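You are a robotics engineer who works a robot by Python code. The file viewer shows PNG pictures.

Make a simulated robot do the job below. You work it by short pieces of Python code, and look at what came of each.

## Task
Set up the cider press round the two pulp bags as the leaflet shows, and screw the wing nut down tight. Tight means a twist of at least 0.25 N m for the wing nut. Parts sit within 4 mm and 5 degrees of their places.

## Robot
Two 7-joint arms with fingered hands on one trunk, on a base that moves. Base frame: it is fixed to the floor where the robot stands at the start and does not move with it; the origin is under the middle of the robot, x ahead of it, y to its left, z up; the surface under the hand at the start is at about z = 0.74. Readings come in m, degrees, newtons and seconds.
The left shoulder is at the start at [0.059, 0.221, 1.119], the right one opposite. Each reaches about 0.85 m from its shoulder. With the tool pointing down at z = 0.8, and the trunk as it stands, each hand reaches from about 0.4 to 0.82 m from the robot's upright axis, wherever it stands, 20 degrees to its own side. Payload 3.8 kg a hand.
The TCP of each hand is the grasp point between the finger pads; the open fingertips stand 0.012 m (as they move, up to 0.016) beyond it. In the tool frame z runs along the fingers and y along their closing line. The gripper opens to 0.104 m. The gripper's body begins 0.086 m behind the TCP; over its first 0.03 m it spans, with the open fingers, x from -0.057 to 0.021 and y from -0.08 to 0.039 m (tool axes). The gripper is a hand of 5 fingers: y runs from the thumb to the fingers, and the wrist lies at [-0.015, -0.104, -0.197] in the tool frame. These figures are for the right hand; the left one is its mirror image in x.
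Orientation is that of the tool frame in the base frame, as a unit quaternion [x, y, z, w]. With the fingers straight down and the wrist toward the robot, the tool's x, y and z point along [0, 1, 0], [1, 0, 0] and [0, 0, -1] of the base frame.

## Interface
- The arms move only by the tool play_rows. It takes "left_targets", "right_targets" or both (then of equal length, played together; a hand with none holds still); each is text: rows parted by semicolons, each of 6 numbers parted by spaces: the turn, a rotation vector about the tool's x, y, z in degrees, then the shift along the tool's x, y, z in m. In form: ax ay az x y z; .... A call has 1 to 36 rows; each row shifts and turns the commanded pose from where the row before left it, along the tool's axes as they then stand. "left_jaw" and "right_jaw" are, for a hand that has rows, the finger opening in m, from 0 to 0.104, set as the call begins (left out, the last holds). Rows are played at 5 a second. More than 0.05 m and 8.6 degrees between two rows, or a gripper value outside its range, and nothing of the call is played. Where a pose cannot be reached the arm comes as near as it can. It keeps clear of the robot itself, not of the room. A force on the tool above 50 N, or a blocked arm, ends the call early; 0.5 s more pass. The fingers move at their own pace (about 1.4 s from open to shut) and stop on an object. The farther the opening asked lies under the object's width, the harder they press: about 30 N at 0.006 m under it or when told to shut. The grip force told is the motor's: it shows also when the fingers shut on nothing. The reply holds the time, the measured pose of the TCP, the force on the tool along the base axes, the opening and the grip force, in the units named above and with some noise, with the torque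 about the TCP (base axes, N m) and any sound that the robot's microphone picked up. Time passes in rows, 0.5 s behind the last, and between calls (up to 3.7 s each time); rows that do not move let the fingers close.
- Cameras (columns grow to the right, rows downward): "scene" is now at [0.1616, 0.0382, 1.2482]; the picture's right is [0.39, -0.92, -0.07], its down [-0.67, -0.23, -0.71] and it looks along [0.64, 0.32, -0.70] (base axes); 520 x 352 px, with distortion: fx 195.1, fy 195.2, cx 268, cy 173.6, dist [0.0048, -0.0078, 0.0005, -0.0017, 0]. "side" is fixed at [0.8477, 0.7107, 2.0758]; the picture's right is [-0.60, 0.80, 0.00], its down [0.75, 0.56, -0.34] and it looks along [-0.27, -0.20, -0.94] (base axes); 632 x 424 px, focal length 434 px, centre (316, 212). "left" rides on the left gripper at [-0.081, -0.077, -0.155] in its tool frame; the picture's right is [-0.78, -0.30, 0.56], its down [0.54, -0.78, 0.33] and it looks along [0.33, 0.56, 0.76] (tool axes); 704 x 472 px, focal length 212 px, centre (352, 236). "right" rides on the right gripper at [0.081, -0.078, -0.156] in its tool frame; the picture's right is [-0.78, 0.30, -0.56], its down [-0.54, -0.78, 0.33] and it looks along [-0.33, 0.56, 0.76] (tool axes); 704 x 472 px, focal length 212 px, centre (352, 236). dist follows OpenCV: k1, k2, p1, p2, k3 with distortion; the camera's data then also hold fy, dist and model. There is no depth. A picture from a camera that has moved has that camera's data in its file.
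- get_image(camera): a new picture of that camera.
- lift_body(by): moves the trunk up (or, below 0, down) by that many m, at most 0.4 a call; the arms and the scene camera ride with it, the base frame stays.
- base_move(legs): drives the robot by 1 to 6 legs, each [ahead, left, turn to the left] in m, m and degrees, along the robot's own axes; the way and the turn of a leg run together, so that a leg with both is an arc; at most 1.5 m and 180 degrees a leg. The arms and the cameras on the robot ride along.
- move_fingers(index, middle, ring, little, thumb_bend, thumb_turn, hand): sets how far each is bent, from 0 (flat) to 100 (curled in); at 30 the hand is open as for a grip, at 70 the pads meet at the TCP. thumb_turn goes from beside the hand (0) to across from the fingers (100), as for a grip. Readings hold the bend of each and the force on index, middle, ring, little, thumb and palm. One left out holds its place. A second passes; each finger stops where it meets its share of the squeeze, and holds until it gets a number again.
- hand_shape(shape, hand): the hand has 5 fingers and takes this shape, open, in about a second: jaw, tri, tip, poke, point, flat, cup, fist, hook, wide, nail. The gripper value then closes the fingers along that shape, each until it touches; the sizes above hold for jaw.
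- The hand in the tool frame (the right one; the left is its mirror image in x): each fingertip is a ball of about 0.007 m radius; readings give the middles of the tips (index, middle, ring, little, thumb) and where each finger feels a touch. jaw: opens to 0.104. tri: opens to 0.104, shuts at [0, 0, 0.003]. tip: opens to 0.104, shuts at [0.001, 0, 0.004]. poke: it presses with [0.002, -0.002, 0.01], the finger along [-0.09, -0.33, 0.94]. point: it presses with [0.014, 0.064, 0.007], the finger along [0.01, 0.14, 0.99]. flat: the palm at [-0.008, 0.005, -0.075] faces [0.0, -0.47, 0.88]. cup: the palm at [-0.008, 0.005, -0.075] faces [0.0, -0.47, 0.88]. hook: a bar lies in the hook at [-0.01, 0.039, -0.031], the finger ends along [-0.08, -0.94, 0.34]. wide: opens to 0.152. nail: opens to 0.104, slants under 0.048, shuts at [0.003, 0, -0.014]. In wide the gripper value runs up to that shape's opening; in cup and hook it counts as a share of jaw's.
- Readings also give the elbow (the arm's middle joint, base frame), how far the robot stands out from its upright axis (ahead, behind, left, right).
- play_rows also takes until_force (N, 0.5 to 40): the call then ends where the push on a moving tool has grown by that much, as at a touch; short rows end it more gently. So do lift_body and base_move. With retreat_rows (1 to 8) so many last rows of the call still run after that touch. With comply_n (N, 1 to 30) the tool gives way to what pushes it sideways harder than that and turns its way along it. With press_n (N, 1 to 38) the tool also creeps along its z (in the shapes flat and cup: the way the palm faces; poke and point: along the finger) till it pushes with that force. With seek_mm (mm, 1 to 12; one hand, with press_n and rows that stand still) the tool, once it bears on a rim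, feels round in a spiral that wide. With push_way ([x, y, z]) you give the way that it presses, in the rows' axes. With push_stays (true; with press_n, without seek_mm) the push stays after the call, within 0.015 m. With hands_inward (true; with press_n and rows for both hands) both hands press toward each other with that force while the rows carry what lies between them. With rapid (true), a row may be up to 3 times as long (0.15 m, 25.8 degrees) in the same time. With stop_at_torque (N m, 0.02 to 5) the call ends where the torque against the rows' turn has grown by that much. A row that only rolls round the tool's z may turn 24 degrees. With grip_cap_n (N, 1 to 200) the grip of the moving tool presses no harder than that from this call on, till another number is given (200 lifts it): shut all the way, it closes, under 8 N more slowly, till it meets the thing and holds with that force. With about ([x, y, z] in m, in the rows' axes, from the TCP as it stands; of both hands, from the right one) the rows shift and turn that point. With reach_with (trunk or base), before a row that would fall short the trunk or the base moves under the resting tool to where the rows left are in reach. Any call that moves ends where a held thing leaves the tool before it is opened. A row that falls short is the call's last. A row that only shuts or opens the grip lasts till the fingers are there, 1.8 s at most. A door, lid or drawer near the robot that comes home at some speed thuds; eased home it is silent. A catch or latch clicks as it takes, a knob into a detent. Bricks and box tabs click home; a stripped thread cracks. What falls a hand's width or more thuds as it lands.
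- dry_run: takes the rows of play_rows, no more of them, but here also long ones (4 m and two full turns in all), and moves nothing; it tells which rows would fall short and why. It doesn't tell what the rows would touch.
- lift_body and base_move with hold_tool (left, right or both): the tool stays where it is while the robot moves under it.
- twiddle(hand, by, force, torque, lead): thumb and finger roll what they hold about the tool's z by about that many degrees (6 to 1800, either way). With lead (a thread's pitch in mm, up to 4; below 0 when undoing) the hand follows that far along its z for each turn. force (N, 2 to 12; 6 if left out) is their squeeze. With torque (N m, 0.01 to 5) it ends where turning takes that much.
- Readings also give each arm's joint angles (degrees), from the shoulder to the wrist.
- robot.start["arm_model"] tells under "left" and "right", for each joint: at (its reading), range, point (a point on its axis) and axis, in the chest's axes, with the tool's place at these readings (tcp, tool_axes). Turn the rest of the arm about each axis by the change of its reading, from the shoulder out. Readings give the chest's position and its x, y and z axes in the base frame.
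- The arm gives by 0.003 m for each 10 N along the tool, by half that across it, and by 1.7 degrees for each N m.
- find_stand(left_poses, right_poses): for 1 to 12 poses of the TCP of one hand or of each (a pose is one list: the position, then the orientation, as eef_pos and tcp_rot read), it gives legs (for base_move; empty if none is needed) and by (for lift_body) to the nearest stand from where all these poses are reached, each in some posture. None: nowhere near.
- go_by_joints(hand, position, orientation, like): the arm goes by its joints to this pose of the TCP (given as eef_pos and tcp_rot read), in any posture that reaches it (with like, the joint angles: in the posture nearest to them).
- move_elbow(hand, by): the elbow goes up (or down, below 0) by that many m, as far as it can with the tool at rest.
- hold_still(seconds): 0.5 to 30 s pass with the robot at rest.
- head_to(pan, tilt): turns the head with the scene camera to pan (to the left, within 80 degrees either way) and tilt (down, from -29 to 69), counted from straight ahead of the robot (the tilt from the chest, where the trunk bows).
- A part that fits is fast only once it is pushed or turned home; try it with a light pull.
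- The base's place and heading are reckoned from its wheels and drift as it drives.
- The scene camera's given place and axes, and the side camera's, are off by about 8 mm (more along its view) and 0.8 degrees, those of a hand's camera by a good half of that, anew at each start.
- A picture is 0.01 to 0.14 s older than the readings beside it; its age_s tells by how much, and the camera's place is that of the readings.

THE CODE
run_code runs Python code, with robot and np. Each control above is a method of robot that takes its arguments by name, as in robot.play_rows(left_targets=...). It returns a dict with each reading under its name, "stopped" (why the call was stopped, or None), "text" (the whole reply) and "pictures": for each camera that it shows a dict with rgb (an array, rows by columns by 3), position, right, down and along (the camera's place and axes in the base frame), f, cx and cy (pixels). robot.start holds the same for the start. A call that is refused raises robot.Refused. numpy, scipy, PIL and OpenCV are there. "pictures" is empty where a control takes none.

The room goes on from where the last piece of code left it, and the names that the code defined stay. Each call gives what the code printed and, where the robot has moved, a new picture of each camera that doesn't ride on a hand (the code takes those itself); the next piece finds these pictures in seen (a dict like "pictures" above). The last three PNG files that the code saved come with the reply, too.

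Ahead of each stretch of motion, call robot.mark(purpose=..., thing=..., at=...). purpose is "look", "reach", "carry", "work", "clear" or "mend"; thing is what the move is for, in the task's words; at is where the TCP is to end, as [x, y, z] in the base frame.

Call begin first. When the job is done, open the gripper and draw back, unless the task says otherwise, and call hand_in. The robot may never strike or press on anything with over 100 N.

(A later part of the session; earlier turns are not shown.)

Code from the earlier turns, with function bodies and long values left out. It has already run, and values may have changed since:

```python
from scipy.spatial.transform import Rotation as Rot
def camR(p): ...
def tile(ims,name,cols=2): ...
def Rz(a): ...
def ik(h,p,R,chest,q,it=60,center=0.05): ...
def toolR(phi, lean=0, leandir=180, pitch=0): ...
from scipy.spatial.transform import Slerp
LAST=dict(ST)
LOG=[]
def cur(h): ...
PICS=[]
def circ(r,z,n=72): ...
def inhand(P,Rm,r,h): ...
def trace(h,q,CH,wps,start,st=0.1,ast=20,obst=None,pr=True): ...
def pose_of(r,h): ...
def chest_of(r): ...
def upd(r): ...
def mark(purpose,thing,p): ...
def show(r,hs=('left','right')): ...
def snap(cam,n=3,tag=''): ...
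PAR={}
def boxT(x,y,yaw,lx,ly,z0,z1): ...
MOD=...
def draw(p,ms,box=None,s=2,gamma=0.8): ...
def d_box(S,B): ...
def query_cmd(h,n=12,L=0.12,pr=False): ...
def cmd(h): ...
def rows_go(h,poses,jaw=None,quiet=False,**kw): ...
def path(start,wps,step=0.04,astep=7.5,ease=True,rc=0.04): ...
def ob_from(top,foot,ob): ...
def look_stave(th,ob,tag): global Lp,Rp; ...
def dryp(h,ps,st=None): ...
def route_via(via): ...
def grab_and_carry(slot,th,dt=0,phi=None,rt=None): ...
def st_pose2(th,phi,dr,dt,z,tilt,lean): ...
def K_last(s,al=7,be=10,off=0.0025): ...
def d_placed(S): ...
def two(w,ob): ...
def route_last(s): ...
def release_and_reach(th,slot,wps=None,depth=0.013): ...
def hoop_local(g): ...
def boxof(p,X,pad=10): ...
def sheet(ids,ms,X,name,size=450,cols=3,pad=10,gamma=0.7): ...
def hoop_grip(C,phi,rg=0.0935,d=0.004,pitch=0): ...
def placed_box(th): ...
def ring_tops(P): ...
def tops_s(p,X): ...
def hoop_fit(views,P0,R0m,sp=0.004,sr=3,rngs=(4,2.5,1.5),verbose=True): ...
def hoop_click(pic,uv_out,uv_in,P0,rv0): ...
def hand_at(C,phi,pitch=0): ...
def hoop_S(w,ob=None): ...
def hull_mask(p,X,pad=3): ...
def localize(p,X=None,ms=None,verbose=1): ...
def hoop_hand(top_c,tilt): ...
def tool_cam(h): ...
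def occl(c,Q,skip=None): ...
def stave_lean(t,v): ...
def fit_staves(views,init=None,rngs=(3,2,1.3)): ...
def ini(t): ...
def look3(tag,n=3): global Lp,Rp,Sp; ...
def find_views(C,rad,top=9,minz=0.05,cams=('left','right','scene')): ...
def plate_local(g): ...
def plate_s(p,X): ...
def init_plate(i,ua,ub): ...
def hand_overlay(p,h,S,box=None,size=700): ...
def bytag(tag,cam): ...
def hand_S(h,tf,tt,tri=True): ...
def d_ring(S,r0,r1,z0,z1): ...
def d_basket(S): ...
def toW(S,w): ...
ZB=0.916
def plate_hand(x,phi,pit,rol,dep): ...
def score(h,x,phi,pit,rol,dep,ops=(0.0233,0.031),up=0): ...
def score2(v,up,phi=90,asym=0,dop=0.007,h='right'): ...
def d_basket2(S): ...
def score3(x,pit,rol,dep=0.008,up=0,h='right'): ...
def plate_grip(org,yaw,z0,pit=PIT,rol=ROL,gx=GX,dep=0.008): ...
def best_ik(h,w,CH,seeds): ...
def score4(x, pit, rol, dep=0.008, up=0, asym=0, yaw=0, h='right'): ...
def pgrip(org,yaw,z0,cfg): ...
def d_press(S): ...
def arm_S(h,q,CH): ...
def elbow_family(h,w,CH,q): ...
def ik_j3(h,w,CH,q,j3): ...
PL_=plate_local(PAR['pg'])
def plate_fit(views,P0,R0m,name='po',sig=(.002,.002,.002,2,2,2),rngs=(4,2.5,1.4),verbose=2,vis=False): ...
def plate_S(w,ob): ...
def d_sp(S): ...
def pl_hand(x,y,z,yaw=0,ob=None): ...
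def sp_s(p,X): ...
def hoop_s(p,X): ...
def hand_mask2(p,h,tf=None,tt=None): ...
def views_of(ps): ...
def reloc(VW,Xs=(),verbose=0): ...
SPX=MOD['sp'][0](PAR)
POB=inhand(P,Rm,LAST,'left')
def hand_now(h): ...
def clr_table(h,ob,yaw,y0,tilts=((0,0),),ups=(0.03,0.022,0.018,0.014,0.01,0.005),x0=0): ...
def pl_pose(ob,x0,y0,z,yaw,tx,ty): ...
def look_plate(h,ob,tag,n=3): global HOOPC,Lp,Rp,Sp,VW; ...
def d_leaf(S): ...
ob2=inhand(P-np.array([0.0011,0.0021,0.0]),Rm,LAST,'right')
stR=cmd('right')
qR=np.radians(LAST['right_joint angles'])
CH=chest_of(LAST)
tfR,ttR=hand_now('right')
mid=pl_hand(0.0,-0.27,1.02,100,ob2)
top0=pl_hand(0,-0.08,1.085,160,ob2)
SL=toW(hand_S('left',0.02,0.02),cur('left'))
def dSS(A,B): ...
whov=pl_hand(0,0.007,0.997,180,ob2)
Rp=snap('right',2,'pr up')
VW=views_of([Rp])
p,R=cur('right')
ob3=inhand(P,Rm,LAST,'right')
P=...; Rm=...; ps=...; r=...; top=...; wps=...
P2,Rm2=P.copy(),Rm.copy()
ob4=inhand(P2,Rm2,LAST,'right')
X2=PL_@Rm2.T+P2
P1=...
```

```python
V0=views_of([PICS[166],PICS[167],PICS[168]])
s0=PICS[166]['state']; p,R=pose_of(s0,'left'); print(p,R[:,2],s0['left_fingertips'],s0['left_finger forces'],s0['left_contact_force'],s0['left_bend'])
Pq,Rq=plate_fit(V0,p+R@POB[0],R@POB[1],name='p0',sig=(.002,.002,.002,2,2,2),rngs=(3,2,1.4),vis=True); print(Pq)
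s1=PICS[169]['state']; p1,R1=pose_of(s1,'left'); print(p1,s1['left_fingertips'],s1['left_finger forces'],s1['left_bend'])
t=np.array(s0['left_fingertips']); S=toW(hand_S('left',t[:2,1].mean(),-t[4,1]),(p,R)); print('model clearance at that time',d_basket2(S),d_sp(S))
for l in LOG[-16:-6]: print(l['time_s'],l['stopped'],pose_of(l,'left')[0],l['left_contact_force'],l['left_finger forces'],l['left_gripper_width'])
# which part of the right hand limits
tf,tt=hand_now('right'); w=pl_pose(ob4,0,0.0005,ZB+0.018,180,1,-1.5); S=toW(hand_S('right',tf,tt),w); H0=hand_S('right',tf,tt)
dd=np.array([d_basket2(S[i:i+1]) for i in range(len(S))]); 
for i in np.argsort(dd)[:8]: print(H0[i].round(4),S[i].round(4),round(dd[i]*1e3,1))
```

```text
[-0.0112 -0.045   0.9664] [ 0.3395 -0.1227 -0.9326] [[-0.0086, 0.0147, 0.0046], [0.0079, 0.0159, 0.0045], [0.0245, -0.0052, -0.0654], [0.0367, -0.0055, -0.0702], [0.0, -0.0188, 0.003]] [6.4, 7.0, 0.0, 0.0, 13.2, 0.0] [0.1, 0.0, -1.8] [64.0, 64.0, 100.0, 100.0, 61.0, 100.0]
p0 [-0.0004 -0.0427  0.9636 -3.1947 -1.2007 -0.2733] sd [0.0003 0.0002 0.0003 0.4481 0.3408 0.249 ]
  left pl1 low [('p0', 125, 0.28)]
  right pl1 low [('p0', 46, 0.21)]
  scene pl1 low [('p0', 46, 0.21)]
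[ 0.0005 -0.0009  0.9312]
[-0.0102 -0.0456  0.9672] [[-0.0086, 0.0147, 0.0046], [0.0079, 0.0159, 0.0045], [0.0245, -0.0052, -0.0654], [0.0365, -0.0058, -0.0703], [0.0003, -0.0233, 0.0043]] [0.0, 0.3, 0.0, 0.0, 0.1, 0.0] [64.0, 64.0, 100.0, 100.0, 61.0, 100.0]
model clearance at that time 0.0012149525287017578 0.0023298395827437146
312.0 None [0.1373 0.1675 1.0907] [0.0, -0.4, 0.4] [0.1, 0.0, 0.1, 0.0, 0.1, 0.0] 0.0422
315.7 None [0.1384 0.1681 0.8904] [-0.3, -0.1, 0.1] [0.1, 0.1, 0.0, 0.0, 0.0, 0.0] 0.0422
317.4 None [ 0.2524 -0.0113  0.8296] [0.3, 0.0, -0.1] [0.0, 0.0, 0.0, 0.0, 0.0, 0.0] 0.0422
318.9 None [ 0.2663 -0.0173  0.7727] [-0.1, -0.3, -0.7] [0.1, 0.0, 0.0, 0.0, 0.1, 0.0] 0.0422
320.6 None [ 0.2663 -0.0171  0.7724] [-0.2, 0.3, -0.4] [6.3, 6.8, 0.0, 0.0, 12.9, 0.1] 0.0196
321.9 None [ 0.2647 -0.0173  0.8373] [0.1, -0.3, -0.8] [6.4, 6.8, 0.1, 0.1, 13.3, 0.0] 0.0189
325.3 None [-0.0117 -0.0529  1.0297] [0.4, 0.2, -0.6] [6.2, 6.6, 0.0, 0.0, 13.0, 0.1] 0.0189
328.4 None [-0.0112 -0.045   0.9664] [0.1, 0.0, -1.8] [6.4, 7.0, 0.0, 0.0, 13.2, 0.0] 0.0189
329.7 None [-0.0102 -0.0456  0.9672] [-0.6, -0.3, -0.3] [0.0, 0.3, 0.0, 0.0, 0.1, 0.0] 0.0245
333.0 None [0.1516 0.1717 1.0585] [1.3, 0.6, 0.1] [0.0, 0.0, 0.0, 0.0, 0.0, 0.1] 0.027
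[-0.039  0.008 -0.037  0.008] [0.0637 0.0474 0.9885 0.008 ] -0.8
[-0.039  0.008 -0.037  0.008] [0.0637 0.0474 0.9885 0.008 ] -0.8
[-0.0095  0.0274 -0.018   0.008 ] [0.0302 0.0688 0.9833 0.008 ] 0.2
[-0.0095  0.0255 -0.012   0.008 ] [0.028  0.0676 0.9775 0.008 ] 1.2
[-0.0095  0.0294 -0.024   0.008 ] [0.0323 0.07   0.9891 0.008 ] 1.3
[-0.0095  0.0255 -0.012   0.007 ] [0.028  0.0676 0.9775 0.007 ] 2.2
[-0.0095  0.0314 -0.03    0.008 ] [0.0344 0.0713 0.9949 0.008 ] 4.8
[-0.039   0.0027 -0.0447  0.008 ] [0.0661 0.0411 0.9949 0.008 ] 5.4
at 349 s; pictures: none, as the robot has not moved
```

```python
pm,Rmm=cur('right'); pcm=cmd('right'); e=pm-pcm[0]; Re=Rmm@pcm[1].T
def corr(w): return (w[0]-e*0.6,Re.T@w[1])
w1=corr(pl_pose(ob4,-0.0005,0.002,0.988,180,0.5,-1)); w2=corr(pl_pose(ob4,-0.001,0.0015,0.955,180,0.7,-1)); w3=corr(pl_pose(ob4,-0.001,0.0005,ZB+0.019,180,1,-1))
ps=path(cmd('right'),[(w1[0],w1[1],0.005),(w2[0],w2[1],0.005),(w3[0],w3[1],0.005)],0.005,2,rc=0.003,ease=False)
print(len(ps))
r=rows_go('right',ps,until_force=3.5)
P,Rm=look_plate('right',ob4,'pl2 low')
```

```text
13
right T [0.0131 0.0421 0.9689] phi 87.6 z [-0.346  0.125 -0.93 ] F [-1.1 -1.9  0.9] M [ 0.11 -0.05  0.02] w 0.0174 g 15.3
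   q [85.1, 9.8, -52.5, 73.0, 102.4, -89.7, -26.4] ff [7.3, 8.9, 0.0, 0.0, 14.2, 0.0] bend [64.0, 64.0, 100.0, 100.0, 61.0, 100.0] elbow [-0.141 -0.284  1.006]
t 351.6 | right joints allow a turn about the tool's z of: [170.0, -50.0]
   err mm [ 0.2 -1.5  1. ] deg [ 0.02 -0.17 -0.07]
Traceback (most recent call last):
  File "code38", line 42, in snap
    if cam in('left','right'): p['mask']=hand_mask(LAST,cam)
                                         ~~~~~~~~~^^^^^^^^^^
  File "code62", line 6, in hand_mask
    m=np.zeros((472,704),np.uint8); c=tool_cam(h); t=np.array(r[h+'_fingertips'])
                                      ~~~~~~~~^^^
  File "code133", line 4, in tool_cam
    p_=TCP_[h]; c=cal(p_); P_,R_=pose_of(p_['state'],h); c=dict(c); c['position']=R_.T@(c['position']-P_)
                  ~~~^^^^
  File "code38", line 22, in cal
    prep(p); q=corr(p,DC[p['cam']] if d is None else d)
               ~~~~^^^^^^^^^^^^^^^^^^^^^^^^^^^^^^^^^^^^
TypeError: corr() takes 1 positional argument but 2 were given
at 352 s; pictures: scene, side
```

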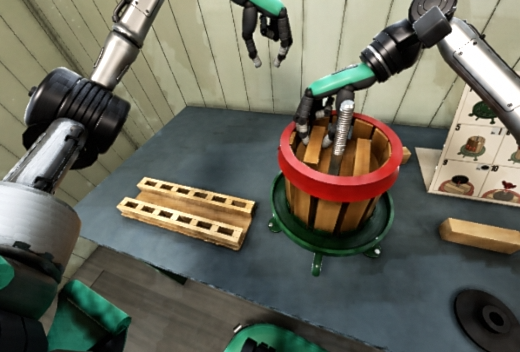

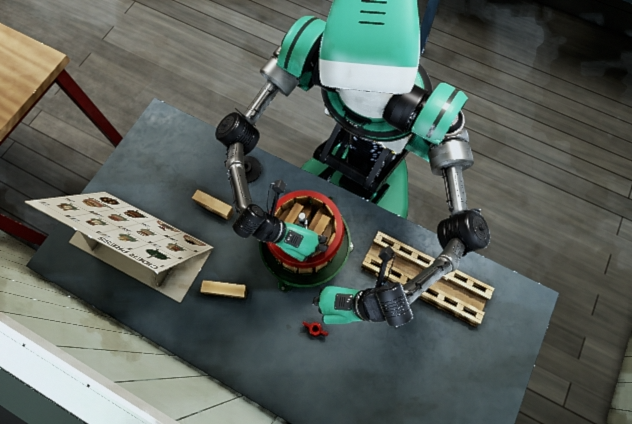

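```python
def corr(p,d):
    q=dict(p); M=camR(p); q['position']=p['position']+M.T@d[:3]
    M2=Rot.from_rotvec(d[3:6]).as_matrix().T@M
    q['right'],q['down'],q['along']=M2; return q
import types
FN={k for k,v in globals().items() if isinstance(v,types.FunctionType)}
print(sorted(FN))
P,Rm=look_plate('right',ob4,'pl2 low')
print(LAST.get('right_touch'))
```

```text
['BL', 'K_last', 'Rz', 'T2e', 'T3', 'TP', 'TZ', '_hs', 'above_s', 'add_mask', 'addp', 'adj', 'arm_S', 'avg', 'ba', 'back_route', 'bag_local', 'bagm', 'ballview', 'best_ik', 'boxT', 'box_s', 'box_vis', 'boxes_s', 'boxo_s', 'boxof', 'bytag', 'cal', 'camP', 'camR', 'chest_at', 'chest_of', 'chk', 'circ', 'clear', 'clr_table', 'cmd', 'cmd_pose', 'corr', 'cur', 'dSS', 'd_basket', 'd_basket2', 'd_box', 'd_cyl', 'd_leaf', 'd_placed', 'd_press', 'd_ring', 'd_sp', 'dense', 'differential_evolution', 'draw', 'drive', 'dry', 'dryp', 'e2T', 'efit', 'elbow_family', 'ep_of', 'f', 'find_edges', 'find_views', 'fit_staves', 'fk', 'fp', 'frT', 'front_ok', 'gaussian_filter', 'gaussian_filter1d', 'gbj', 'gfit', 'go', 'grab_and_carry', 'grab_stave', 'grip', 'hand_S', 'hand_at', 'hand_for', 'hand_mask', 'hand_mask2', 'hand_now', 'hand_overlay', 'hand_pts', 'held_fit', 'held_pts', 'hoop_S', 'hoop_click', 'hoop_fit', 'hoop_grip', 'hoop_hand', 'hoop_local', 'hoop_s', 'hull_mask', 'hull_samples', 'ik', 'ik_all', 'ik_j3', 'in_sock', 'inhand', 'inhand_fit', 'ini', 'inimg', 'init_plate', 'insert', 'insert2', 'jpath', 'keyed', 'leafq', 'least_squares', 'leg_to', 'loc2T', 'localize', 'look3', 'look_plate', 'look_stave', 'map_coordinates', 'mark', 'mask_world_hand', 'measure', 'minimize', 'mount', 'new_epoch', 'nokey', 'nudge', 'ob_from', 'objX', 'obj_pose', 'occl', 'onz', 'ortho', 'overlay', 'pa', 'path', 'pgrip', 'pl_hand', 'pl_pose', 'placed_box',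 'plane_view', 'plate_S', 'plate_fit', 'plate_grip', 'plate_hand', 'plate_local', 'plate_s', 'play', 'poly_s', 'pose7', 'pose_model', 'pose_of', 'pr_ob', 'prep', 'profile', 'proj', 'query_cmd', 'rack_pts', 'rack_xy', 'ray', 'ray_box_hit', 'rect', 'rel', 'release_and_reach', 'reloc', 'ridge_pts', 'rim', 'rim_s', 'rimv', 'ring_tops', 'robotT', 'rodr', 'route', 'route_last', 'route_via', 'rows_go', 'rows_txt', 'rscore', 'save', 'score', 'score2', 'score3', 'score4', 'seg_samples', 'segdist', 'set_obj', 'set_stave', 'sheet', 'show', 'snap', 'sock', 'sock_pts', 'sp_s', 'spin', 'spin_s', 'split', 'st_pose', 'st_pose2', 'stand_eval', 'stave_lean', 'stave_local', 'stave_target', 'stavebox', 'sync', 'tabq', 'tile', 'tips_w', 'toT', 'toW', 'to_rows', 'to_socket', 'toolR', 'tool_cam', 'tops_s', 'touch_mid', 'trace', 'tri', 'tri2', 'tri_pts', 'two', 'upd', 'uvof', 'vcam', 'views_of', 'vis_s', 'world_S', 'zoom']
po [ -0.0021   0.0423   0.9656   1.18    -1.4962 179.3521] sd [0.0001 0.0001 0.0002 0.2136 0.2569 0.1149]
  left pl2 low [('po', 195, 0.22)]
  right pl2 low [('po', 252, 0.19)]
  scene pl2 low [('po', 77, 0.34)]
hoop [0.0003 0.0039 0.9845] plate origin [-0.0018 -0.0005  0.9347]
[[0.0076, 0.01, 0.0041], [-0.0085, 0.0101, 0.0033], None, None, [0.0002, -0.0136, 0.003]]
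at 352 s; pictures: a.png
```

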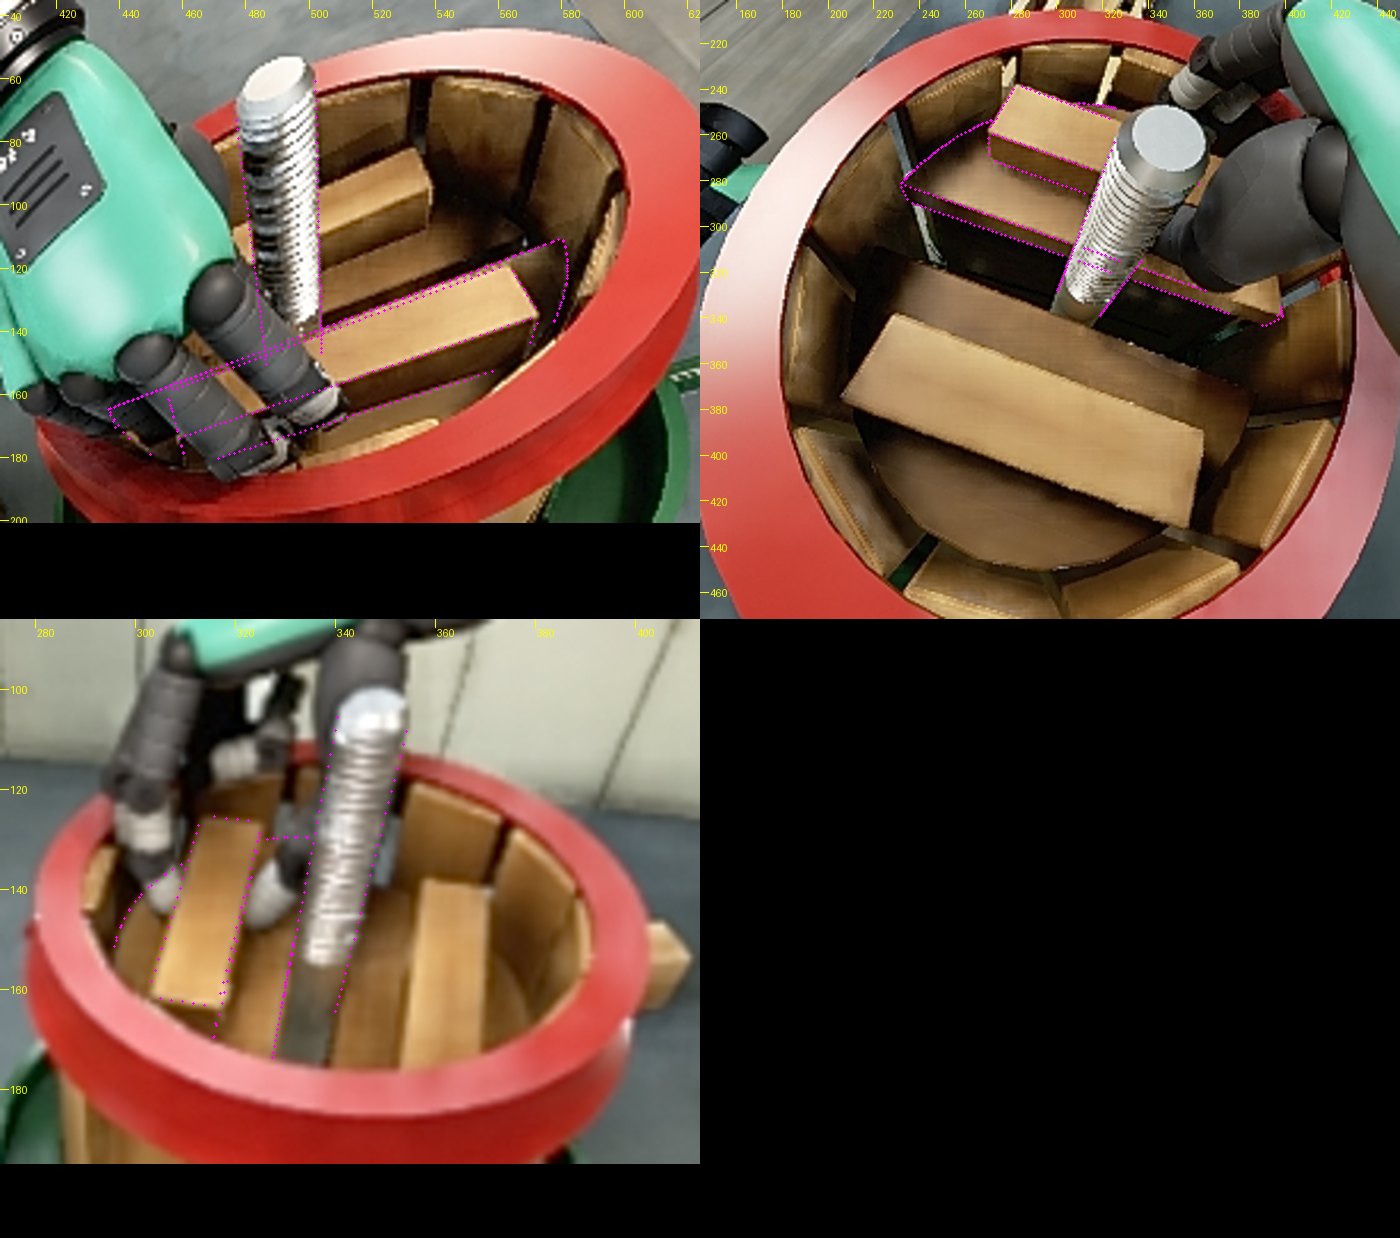

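```python
print(PAR['ho'])
mark('clear','half plate',cur('right')[0])
r=upd(robot.move_fingers(hand='right',thumb_bend=56)); show(r,('right',)); print(r['right_fingertips'])
Lp=snap('left',3,'pl2 dropped'); Rp=snap('right',3,'pl2 dropped'); Sp=snap('scene',3,'pl2 dropped')
VW=views_of([Lp,Rp,Sp]); reloc(VW,[])
Ph,Rh=hoop_fit(VW,np.r_[0,0.003,0.983],np.eye(3),rngs=(3,2,1.3),verbose=True)
P2,Rm2=plate_fit(VW,np.array([-0.001,0.0,0.9185]),Rz(180),name='p2',sig=(.003,.003,.002,2,2,3),rngs=(4,3,2,1.4),vis=True); print('plate origin',P2)
sheet([Lp,Rp,Sp],['p2','sp'],np.vstack([circ(0.09,0.983),SPX]),'a.png',size=700,cols=2,pad=15)
```

```text
[ 0.0003  0.0039  0.9845  0.2106 -0.7776]
right T [0.0132 0.0419 0.9687] phi 87.6 z [-0.346  0.124 -0.93 ] F [-1.  -0.7  1.3] M [ 0.06 -0.04  0.02] w 0.0252 g 0.9
   q [85.1, 9.8, -52.5, 72.9, 102.4, -89.8, -26.4] ff [0.0, 1.6, 0.1, 0.0, 0.0, 0.0] bend [64.0, 66.0, 100.0, 100.0, 58.0, 100.0] elbow [-0.141 -0.284  1.006]
t 352.8 | 
[[0.0084, 0.0148, 0.0046], [-0.0088, 0.0131, 0.0027], [-0.0256, -0.0052, -0.0646], [-0.0366, -0.0063, -0.0693], [-0.0009, -0.0241, 0.0032]]
ho [ 0.0001  0.003   0.9844  0.2873 -0.8737] sd [0.0001 0.0001 0.0001 0.0833 0.0871]
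  left pl2 dropped [('ho', 469, 0.73)]
  right pl2 dropped [('ho', 511, 0.24)]
  scene pl2 dropped [('ho', 251, 0.23)]
p2 [ -0.0006   0.0444   0.9505   0.1504  -2.4218 176.5023] sd [0.0002 0.0001 0.0002 0.2964 0.3561 0.1486]
  left pl2 dropped [('p2', 146, 0.14)]
  right pl2 dropped [('p2', 194, 0.6)]
  scene pl2 dropped [('p2', 67, 0.89)]
plate origin [-0.002   0.001   0.9203]
at 353 s; pictures: scene, side, a.png
```

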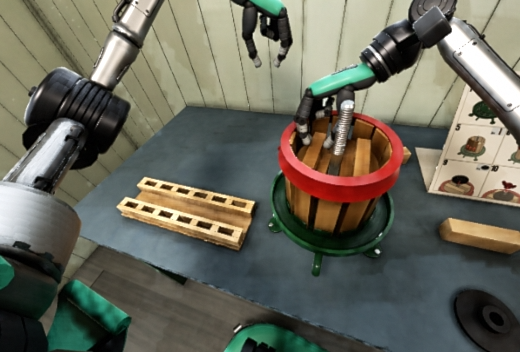

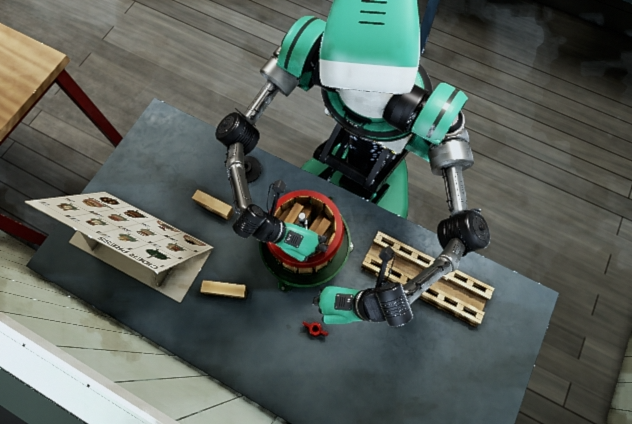

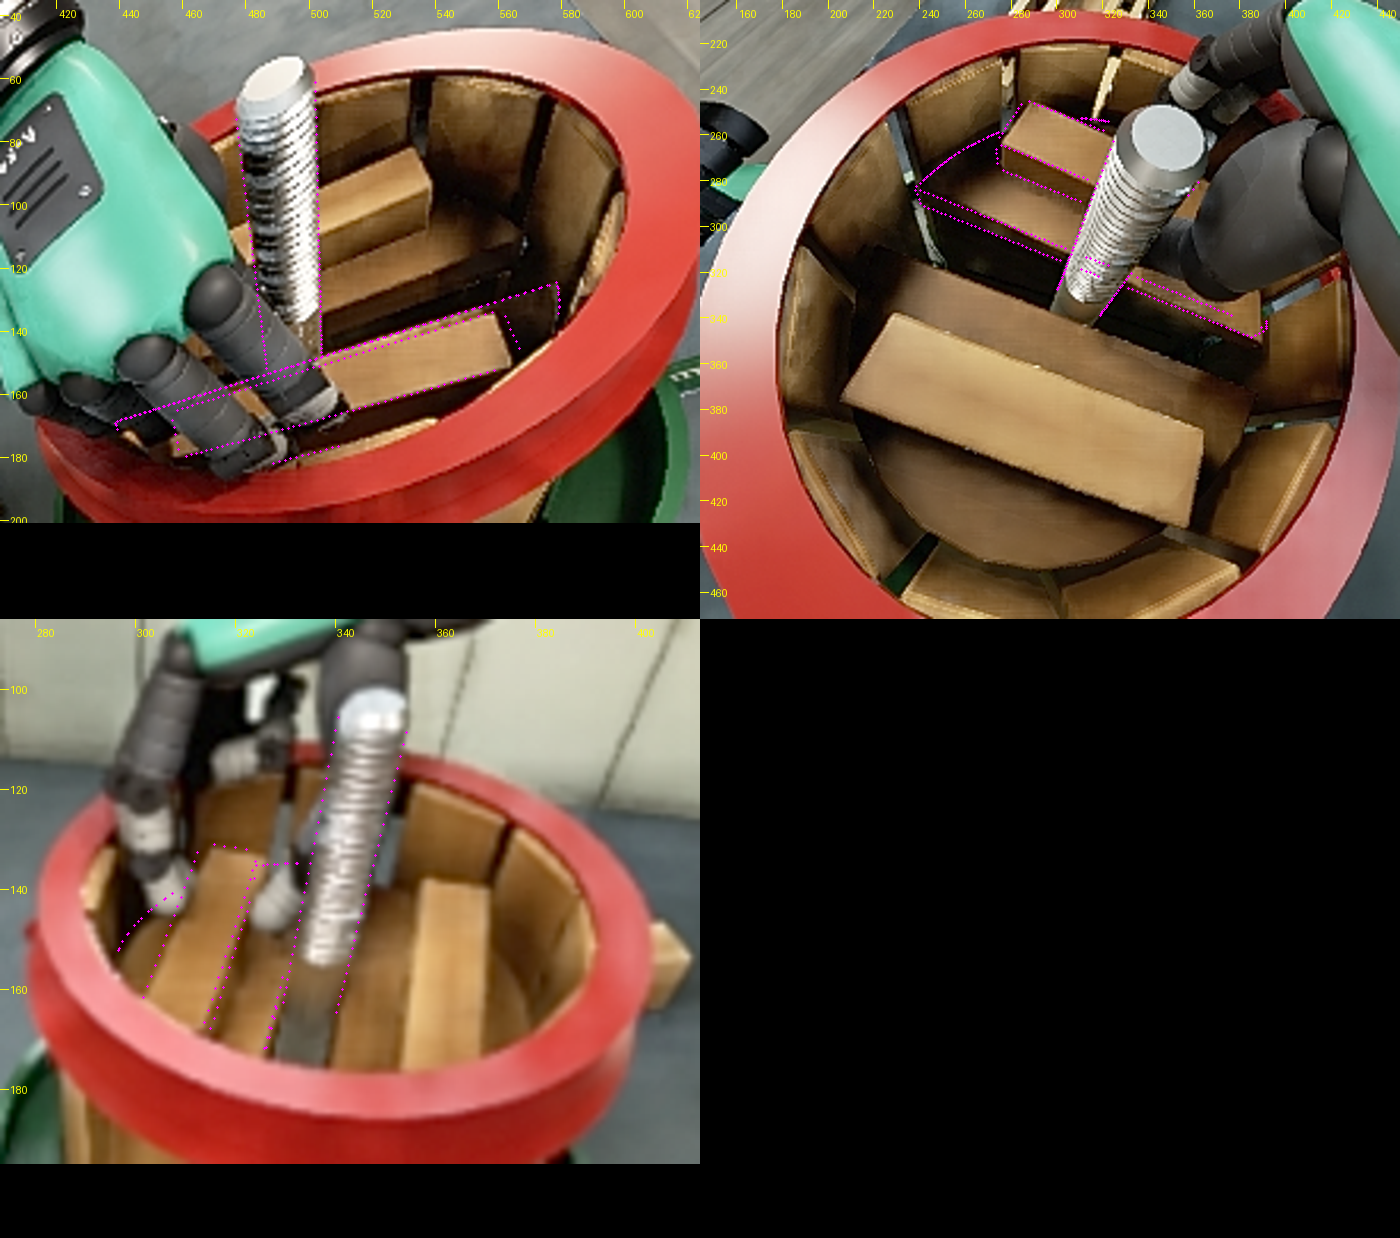

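```python
for v in VW: print(v['cam'],PAR[v['key']].round(4))
for x0,yw in((0.001,178),(0.003,176),(0.0,180)):
    P2,Rm2=plate_fit(VW,np.array([x0,0.0,0.9185]),Rz(yw),name='p2',sig=(.003,.003,.0007,0.5,0.5,3),rngs=(3,2,1.4),vis=True); print('plate origin',P2)
P1,Rm1=plate_fit(VW,np.array([-0.001,0.0001,0.918]),Rz(-2.6),name='p1',sig=(.002,.002,.002,2,2,2),rngs=(3,2,1.4),vis=True); print(P1)
sheet([Lp,Rp,Sp],['p1','p2','ho'],np.vstack([circ(0.09,0.983),SPX]),'a.png',size=700,cols=2,pad=15)
```

```text
left [-0.0003  0.0008 -0.0006  0.0011  0.0013 -0.0006]
right [ 0.001  -0.0004 -0.0007  0.0024  0.0009  0.0028]
scene [ 0.0002  0.0005  0.0003  0.0004 -0.0001  0.0012]
p2 [  0.0015   0.0429   0.9488   0.1378   0.1123 174.5351] sd [0.0002 0.0001 0.0002 0.2342 0.2385 0.1206]
  left pl2 dropped [('p2', 150, 0.11)]
  right pl2 dropped [('p2', 203, 0.16)]
  scene pl2 dropped [('p2', 68, 0.47)]
plate origin [-0.0027 -0.0003  0.9187]
p2 [  0.0052   0.0425   0.9489   0.1429   0.0739 174.3826] sd [0.0003 0.0001 0.0002 0.2366 0.2364 0.1212]
  left pl2 dropped [('p2', 130, 0.11)]
  right pl2 dropped [('p2', 204, 0.18)]
  scene pl2 dropped [('p2', 67, 0.61)]
plate origin [ 0.0009 -0.0007  0.9188]
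p2 [  0.0017   0.0441   0.9492   0.2552  -0.5139 176.3993] sd [0.0002 0.0002 0.0003 0.2808 0.3287 0.2279]
  left pl2 dropped [('p2', 142, 0.32)]
  right pl2 dropped [('p2', 193, 0.66)]
  scene pl2 dropped [('p2', 69, 0.73)]
plate origin [-0.0008  0.0008  0.919 ]
p1 [-0.003  -0.043   0.9487  0.1677 -0.4511 -2.4163] sd [0.0001 0.     0.0002 0.1397 0.2197 0.0681]
  left pl2 dropped [('p1', 117, 0.2)]
  right pl2 dropped [('p1', 533, 0.28)]
  scene pl2 dropped [('p1', 90, 0.32)]
[-0.0009  0.0005  0.9188]
at 353 s; pictures: a.png
```

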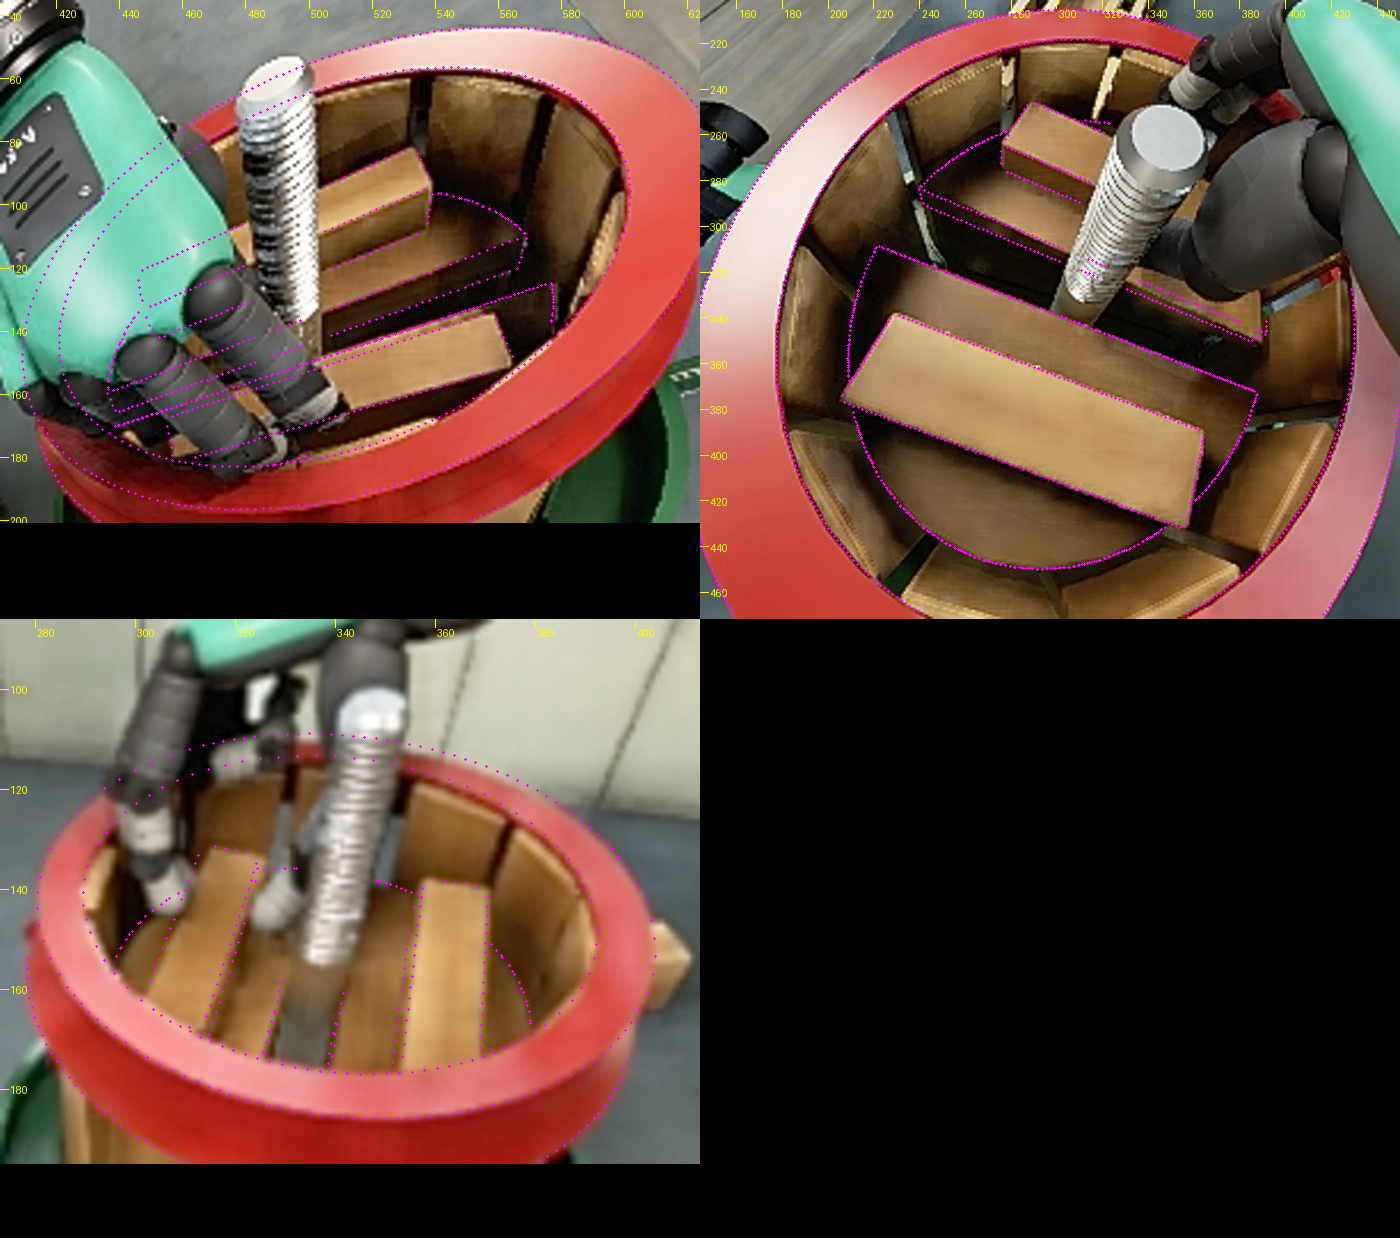

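```python
ims=[]
for x0,yw in((0.001,178),(0.003,176)):
    P2,Rm2=plate_fit(VW,np.array([x0,0.0,0.9185]),Rz(yw),name='p2',sig=(.003,.003,.0007,0.5,0.5,3),rngs=(3,2,1.4),vis=True,verbose=1)
    ims+= [draw(Lp,['p2'],(530,110,600,180),7,gamma=0.55),draw(Rp,['p2'],(230,230,320,320),490/90,gamma=0.55),draw(Rp,['p2'],(340,290,420,370),490/80,gamma=0.55)]
tile(ims,'a.png',3)
```

```text
p2 [  0.0015   0.0429   0.9488   0.1378   0.1123 174.5351] sd [0.0002 0.0001 0.0002 0.2342 0.2385 0.1206]
p2 [  0.0052   0.0425   0.9489   0.1429   0.0739 174.3826] sd [0.0003 0.0001 0.0002 0.2366 0.2364 0.1212]
at 353 s; pictures: a.png
```

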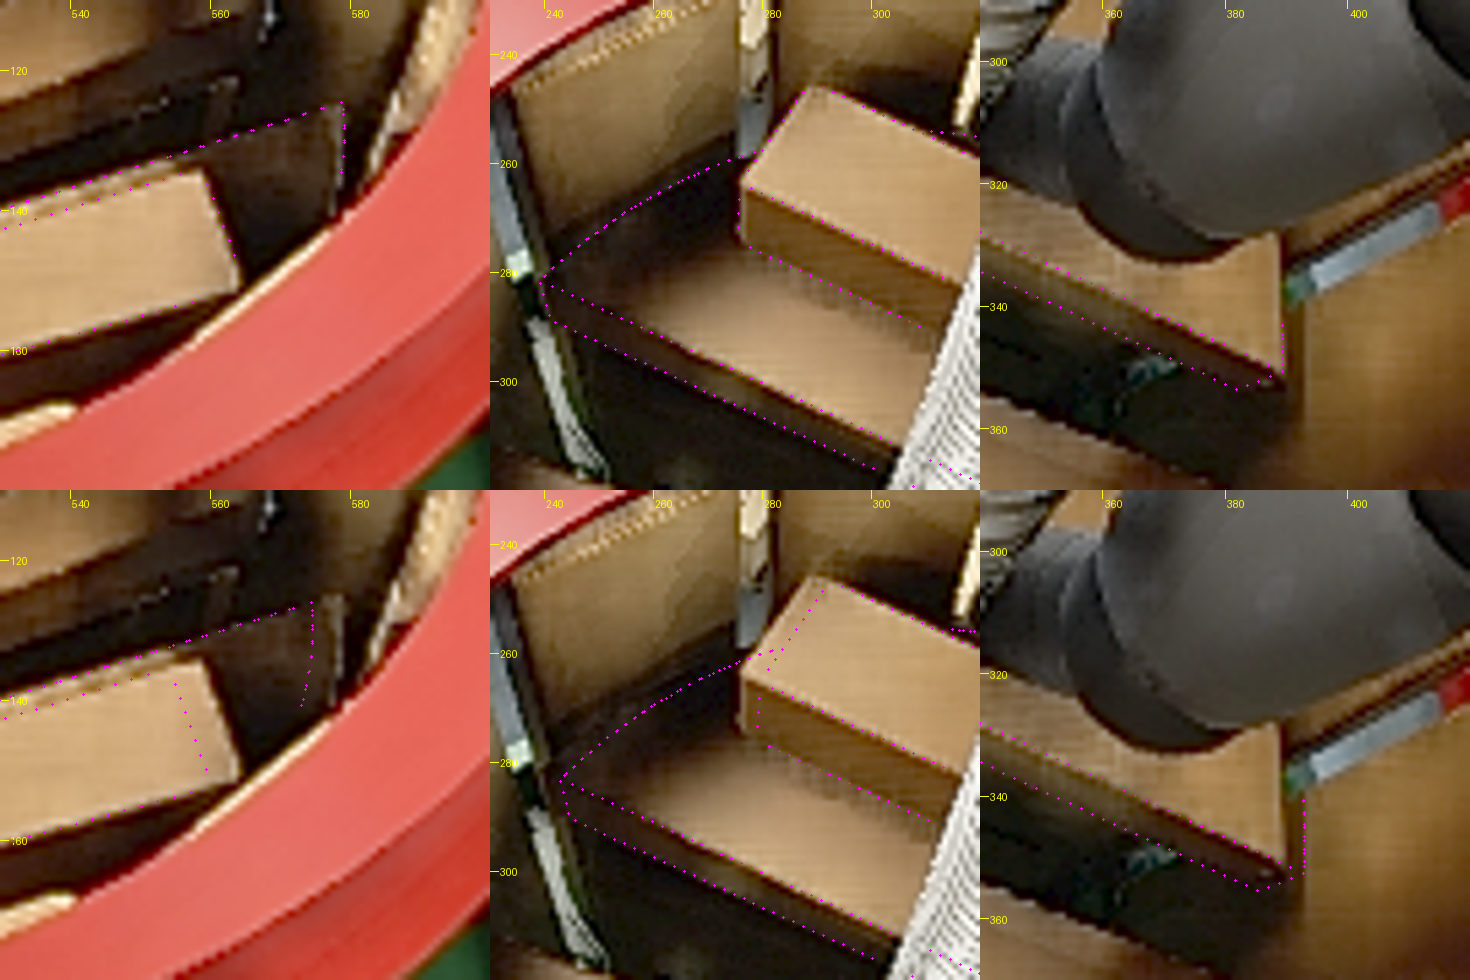

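```python
P2,Rm2=plate_fit(VW,np.array([0.001,0.0,0.9185]),Rz(178),name='p2',sig=(.003,.003,.0007,0.5,0.5,3),rngs=(3,2,1.4),vis=True,verbose=1)
def cleat_box(v): return boxT(v[0],v[1],v[5],0.1033,0.0233,v[2]-0.03+0.0168,v[2]-0.03+0.0386)
C2=cleat_box(PAR['p2']); C1=cleat_box(PAR['p1']); print(C2[:,2].max())
for l in LOG:
    for h in('left','right'):
        if l.get(h+'_shape') in('tri','tip') and abs(l[h+'_gripper_width']-0.062)<0.012: ex=(h,l[h+'_shape'],l[h+'_gripper_width'],l[h+'_fingertips'],l[h+'_bend'])
print(ex)
print([(l['time_s'],l['left_contact_force'][2],l['right_contact_force'][2]) for l in LOG[:25]])
qR=np.radians(LAST['right_joint angles']); CH=chest_of(LAST)
def thumb_pose(tip,phi,pit,rol,tt):
    R=toolR(phi)@Rot.from_euler('xy',[-pit,rol],degrees=True).as_matrix(); return np.array(tip)-R@[0,-tt,0.003],R
for op in(0.056,0.066):
  for phi in(88,100):
    for pit in(0,8):
      for rol in(0,8):
        tt=op/2+0.008; tf=op/2+0.007
        out=[]
        for tip in[(-0.024,0.068,0.951),(-0.024,0.061,0.951)]:
            w=thumb_pose(tip,phi,pit,rol,tt); S=toW(hand_S('right',tf,tt),w); 
            out.append('sp %.1f bask %.1f hoop %.1f cleat %.1f'%(d_sp(S)*1e3,d_basket2(S[:])*1e3,d_ring(S-[0,0.003,0,0],0.0844,0.104,0.95,0.9833).min()*1e3,d_box(S,C2).min()*1e3))
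        q,e,m_=ik('right',*w,CH,qR,it=40)
        print(op,phi,pit,rol,w[0].round(3),out,round(e,4),round(m_))
```

```text
p2 [  0.0015   0.0429   0.9488   0.1378   0.1123 174.5351] sd [0.0002 0.0001 0.0002 0.2342 0.2385 0.1206]
0.9574220878700883
Traceback (most recent call last):
  File "code185", line 7, in <module>
    print(ex)
          ^^
NameError: name 'ex' is not defined
at 353 s; pictures: none, as the robot has not moved
```

```python
seen_=set()
for l in LOG:
    for h in('left','right'):
        k=(h,l.get(h+'_shape'),round(l[h+'_gripper_width'],2))
        if k not in seen_ and k[2]>0.035: seen_.add(k); print(k,l[h+'_gripper_width'],l[h+'_fingertips'],l[h+'_bend'])
print([(l['time_s'],l['left_contact_force'][2],l['right_contact_force'][2]) for l in LOG[:25]])
qR=np.radians(LAST['right_joint angles']); CH=chest_of(LAST)
def thumb_pose(tip,phi,pit,rol,tt):
    R=toolR(phi)@Rot.from_euler('xy',[-pit,rol],degrees=True).as_matrix(); return np.array(tip)-R@[0,-tt,0.003],R
for op in(0.056,0.066):
  for phi in(88,100):
    for pit in(0,8):
      for rol in(0,8):
        tt=op/2+0.008; tf=op/2+0.007
        out=[]
        for tip in[(-0.024,0.068,0.951),(-0.024,0.061,0.951)]:
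            w=thumb_pose(tip,phi,pit,rol,tt); S=toW(hand_S('right',tf,tt),w); 
            out.append('sp %.1f bask %.1f hoop %.1f cleat %.1f'%(d_sp(S)*1e3,d_basket2(S[:])*1e3,d_ring(S-[0,0.003,0,0],0.0844,0.104,0.95,0.9833).min()*1e3,d_box(S,C2).min()*1e3))
        q,e,m_=ik('right',*w,CH,qR,it=40)
        print(op,phi,pit,rol,w[0].round(3),out,round(e,4),round(m_))
```

```text
('left', 'jaw', 0.1) 0.1036 [[-0.006, 0.0578, 0.0031], [0.0118, 0.0592, 0.004], [0.0282, 0.0601, -0.0004], [0.0434, 0.0571, -0.0188], [-0.0006, -0.0596, 0.0021]] [30.0, 30.0, 30.0, 30.0, 30.0, 97.0]
('right', 'jaw', 0.1) 0.104 [[0.006, 0.0583, 0.0029], [-0.0113, 0.0589, 0.004], [-0.0273, 0.0587, -0.0001], [-0.0431, 0.0572, -0.0186], [-0.0003, -0.0594, 0.0026]] [30.0, 30.0, 30.0, 30.0, 30.0, 97.0]
('right', 'jaw', 0.08) 0.0825 [[0.0057, 0.0478, 0.0042], [-0.0106, 0.0474, 0.0039], [-0.027, 0.0483, 0.0002], [-0.0432, 0.049, -0.0155], [0.0005, -0.0479, 0.0032]] [38.0, 38.0, 39.0, 39.0, 38.0, 99.0]
('right', 'jaw', 0.04) 0.0427 [[0.0066, 0.027, 0.003], [-0.0111, 0.0273, 0.0044], [-0.0275, 0.0261, 0.0004], [-0.0421, 0.0261, -0.0121], [0.0, -0.0394, 0.0033]] [55.0, 55.0, 56.0, 57.0, 52.0, 100.0]
('right', 'jaw', 0.07) 0.0732 [[0.0059, 0.0437, 0.0038], [-0.0111, 0.0439, 0.0043], [-0.0271, 0.0448, -0.0001], [-0.0419, 0.0438, -0.0133], [0.0002, -0.0451, 0.0031]] [41.0, 42.0, 41.0, 43.0, 43.0, 99.0]
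('right', 'jaw', 0.09) 0.0876 [[0.0061, 0.0494, 0.0038], [-0.0108, 0.0496, 0.0026], [-0.0284, 0.0495, 0.0004], [-0.0431, 0.0507, -0.0161], [0.0003, -0.0509, 0.0033]] [37.0, 37.0, 37.0, 37.0, 36.0, 98.0]
('right', 'jaw', 0.05) 0.0487 [[0.0062, 0.024, 0.0041], [-0.0116, 0.0289, 0.0039], [-0.0266, 0.0292, 0.0011], [-0.0434, 0.0282, -0.0121], [0.0007, -0.0387, 0.0029]] [57.0, 54.0, 54.0, 56.0, 48.0, 100.0]
('left', 'tri', 0.1) 0.1021 [[-0.0078, 0.0582, 0.0031], [0.0092, 0.0589, 0.0044], [0.0249, -0.007, -0.0509], [0.036, -0.0084, -0.0546], [-0.0006, -0.0596, 0.0021]] [31.0, 30.0, 93.0, 92.0, 30.0, 97.0]
('left', 'tri', 0.04) 0.035 [[-0.0094, 0.025, 0.0033], [0.0089, 0.0251, 0.003], [0.0244, -0.0065, -0.054], [0.0364, -0.0091, -0.0616], [0.0001, -0.0249, 0.0028]] [56.0, 57.0, 95.0, 96.0, 57.0, 100.0]
('left', 'tri', 0.05) 0.0458 [[-0.0078, 0.03, 0.0046], [0.0084, 0.0302, 0.0042], [0.0249, -0.0069, -0.0551], [0.036, -0.0079, -0.0616], [0.0001, -0.0321, 0.0031]] [52.0, 53.0, 95.0, 96.0, 53.0, 100.0]
('right', 'tri', 0.09) 0.0949 [[0.0077, 0.0586, 0.0035], [-0.0094, 0.0591, 0.0041], [-0.0248, -0.006, -0.0506], [-0.037, -0.0093, -0.0581], [-0.0002, -0.0589, 0.0026]] [32.0, 30.0, 92.0, 93.0, 34.0, 98.0]
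('right', 'tri', 0.04) 0.0397 [[0.0077, 0.0279, 0.0037], [-0.009, 0.0278, 0.0037], [-0.0253, -0.0071, -0.0553], [-0.0367, -0.0094, -0.0618], [0.0004, -0.028, 0.0026]] [54.0, 54.0, 95.0, 96.0, 55.0, 100.0]
[(3.6, 0.8, -0.5), (6.3, 0.0, -0.5), (8.0, -0.3, 0.6), (9.7, 0.6, 0.5), (11.2, -0.5, -6.9), (12.3, -1.0, -3.8), (13.9, 0.1, -0.8), (14.8, -1.4, 0.1), (16.3, -0.7, 0.2), (18.0, 0.4, -6.1), (25.2, -0.1, -7.1), (26.4, -0.1, -6.4), (28.2, 0.2, -6.4), (30.7, 0.1, -7.3), (33.0, 0.3, -6.2), (35.8, 0.7, -3.4), (36.8, -0.5, -1.5), (39.6, -0.1, -0.3), (41.9, 0.1, -1.2), (46.2, 0.7, 0.2), (48.1, -0.3, 0.2), (49.6, 0.4, -0.1), (50.9, -0.4, 0.2), (52.4, 0.1, -6.6), (53.9, -0.8, -5.3)]
0.056 88 0 0 [-0.023  0.097  0.954] ['sp 18.0 bask 0.7 hoop 0.7 cleat 3.2', 'sp 14.6 bask -0.3 hoop -0.3 cleat -3.8'] 0.0 36
0.056 88 0 8 [-0.022  0.097  0.954] ['sp 14.7 bask -2.4 hoop -2.4 cleat 3.2', 'sp 11.2 bask -6.1 hoop -6.1 cleat -3.8'] 0.0 33
0.056 88 8 0 [-0.023  0.096  0.959] ['sp 5.1 bask 3.6 hoop 5.4 cleat 2.1', 'sp 4.0 bask 5.4 hoop 5.4 cleat -4.6'] 0.0 39
0.056 88 8 8 [-0.022  0.096  0.959] ['sp 1.3 bask -0.4 hoop -0.4 cleat 2.1', 'sp 0.4 bask -0.4 hoop -0.4 cleat -4.5'] 0.0 37
0.056 100 0 0 [-0.03   0.096  0.954] ['sp 19.4 bask 3.6 hoop 3.9 cleat 3.2', 'sp 15.6 bask -0.0 hoop -0.0 cleat -3.8'] 0.0 34
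0.056 100 0 8 [-0.03   0.097  0.954] ['sp 20.6 bask 2.4 hoop 2.4 cleat 3.4', 'sp 16.4 bask -3.4 hoop -3.4 cleat -3.6'] 0.0 31
0.056 100 8 0 [-0.03   0.096  0.959] ['sp 5.3 bask 3.6 hoop 5.8 cleat 2.2', 'sp 4.0 bask 5.4 hoop 5.4 cleat -4.5'] 0.0 36
0.056 100 8 8 [-0.029  0.096  0.959] ['sp 6.1 bask 2.2 hoop 2.2 cleat 2.5', 'sp 3.7 bask -0.4 hoop -0.4 cleat -4.3'] 0.0 33
0.066 88 0 0 [-0.023  0.102  0.954] ['sp 20.8 bask 2.5 hoop 3.9 cleat 3.5', 'sp 16.9 bask -0.0 hoop -0.0 cleat -3.5'] 0.0 35
0.066 88 0 8 [-0.022  0.102  0.954] ['sp 17.7 bask 1.9 hoop 1.9 cleat 3.6', 'sp 13.7 bask -3.9 hoop -3.9 cleat -3.4'] 0.0 33
0.066 88 8 0 [-0.023  0.101  0.96 ] ['sp 7.0 bask 3.6 hoop 6.5 cleat 2.7', 'sp 5.3 bask 6.1 hoop 6.1 cleat -4.2'] 0.0 38
0.066 88 8 8 [-0.021  0.101  0.96 ] ['sp 3.3 bask 1.5 hoop 1.5 cleat 2.8', 'sp 1.6 bask 0.3 hoop 0.3 cleat -4.2'] 0.0 36
0.066 100 0 0 [-0.031  0.101  0.954] ['sp 22.4 bask 2.5 hoop 6.6 cleat 3.5', 'sp 18.2 bask 2.4 hoop 2.4 cleat -3.5'] 0.0 33
0.066 100 0 8 [-0.031  0.101  0.954] ['sp 23.7 bask 3.6 hoop 6.8 cleat 3.7', 'sp 19.1 bask 0.5 hoop 0.5 cleat -3.3'] 0.0 30
0.066 100 8 0 [-0.031  0.101  0.96 ] ['sp 7.5 bask 3.6 hoop 7.9 cleat 2.8', 'sp 5.4 bask 6.2 hoop 6.2 cleat -4.2'] 0.0 36
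0.066 100 8 8 [-0.03   0.101  0.96 ] ['sp 8.6 bask 3.6 hoop 5.4 cleat 3.0', 'sp 5.6 bask 1.6 hoop 1.6 cleat -4.0'] 0.0 33
at 353 s; pictures: none, as the robot has not moved
```

```python
stR=query_cmd('right',pr=True); tf,tt=hand_now('right')
wN=thumb_pose((-0.024,0.068,0.951),92,3.5,0,0.04); wUp=(wN[0]+[0,0,0.047],wN[1])
Rh_=Slerp([0,1],Rot.from_matrix([stR[1],wN[1]]))([0.45]).as_matrix()[0]
wps=[(stR[0]+[0.001,-0.0015,0.012],stR[1],0.008),(stR[0]+[0.001,0.003,0.036],stR[1],0.02),(np.array([0.0,0.075,1.012]),Rh_,0.025)]
ps1=path(stR,wps,0.025,7.5,rc=0.01)
ps2=path(ps1[-1],[wUp],0.015,5)
print([(round(d_sp(toW(hand_S('right',tf,tt),w))*1e3),round(d_basket2(toW(hand_S('right',tf,tt),w))*1e3)) for w in ps1])
print([(round(d_sp(toW(hand_S('right',0.04,0.041),w))*1e3),round(d_basket2(toW(hand_S('right',0.04,0.041),w))*1e3),round(dSS(toW(hand_S('right',0.04,0.041),w),SL)*1e3)) for w in [ps1[-1]]+ps2])
print(dryp('right',ps1+ps2+[(wN[0],wN[1])]))
```

```text
cmd right 12 [0.0131 0.044  0.9681] meas-cmd mm [ 0.  -2.1  0.6] deg [-0.16 -0.12 -0.02] res 0.12
[(4, 3), (4, 6), (6, 13), (6, 16), (11, 16), (16, 18)]
[(11, 22, 84), (16, 23, 88), (27, 28, 98), (41, 17, 110), (47, 13, 115)]
every row is in reach
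at 353 s; pictures: scene, side
```

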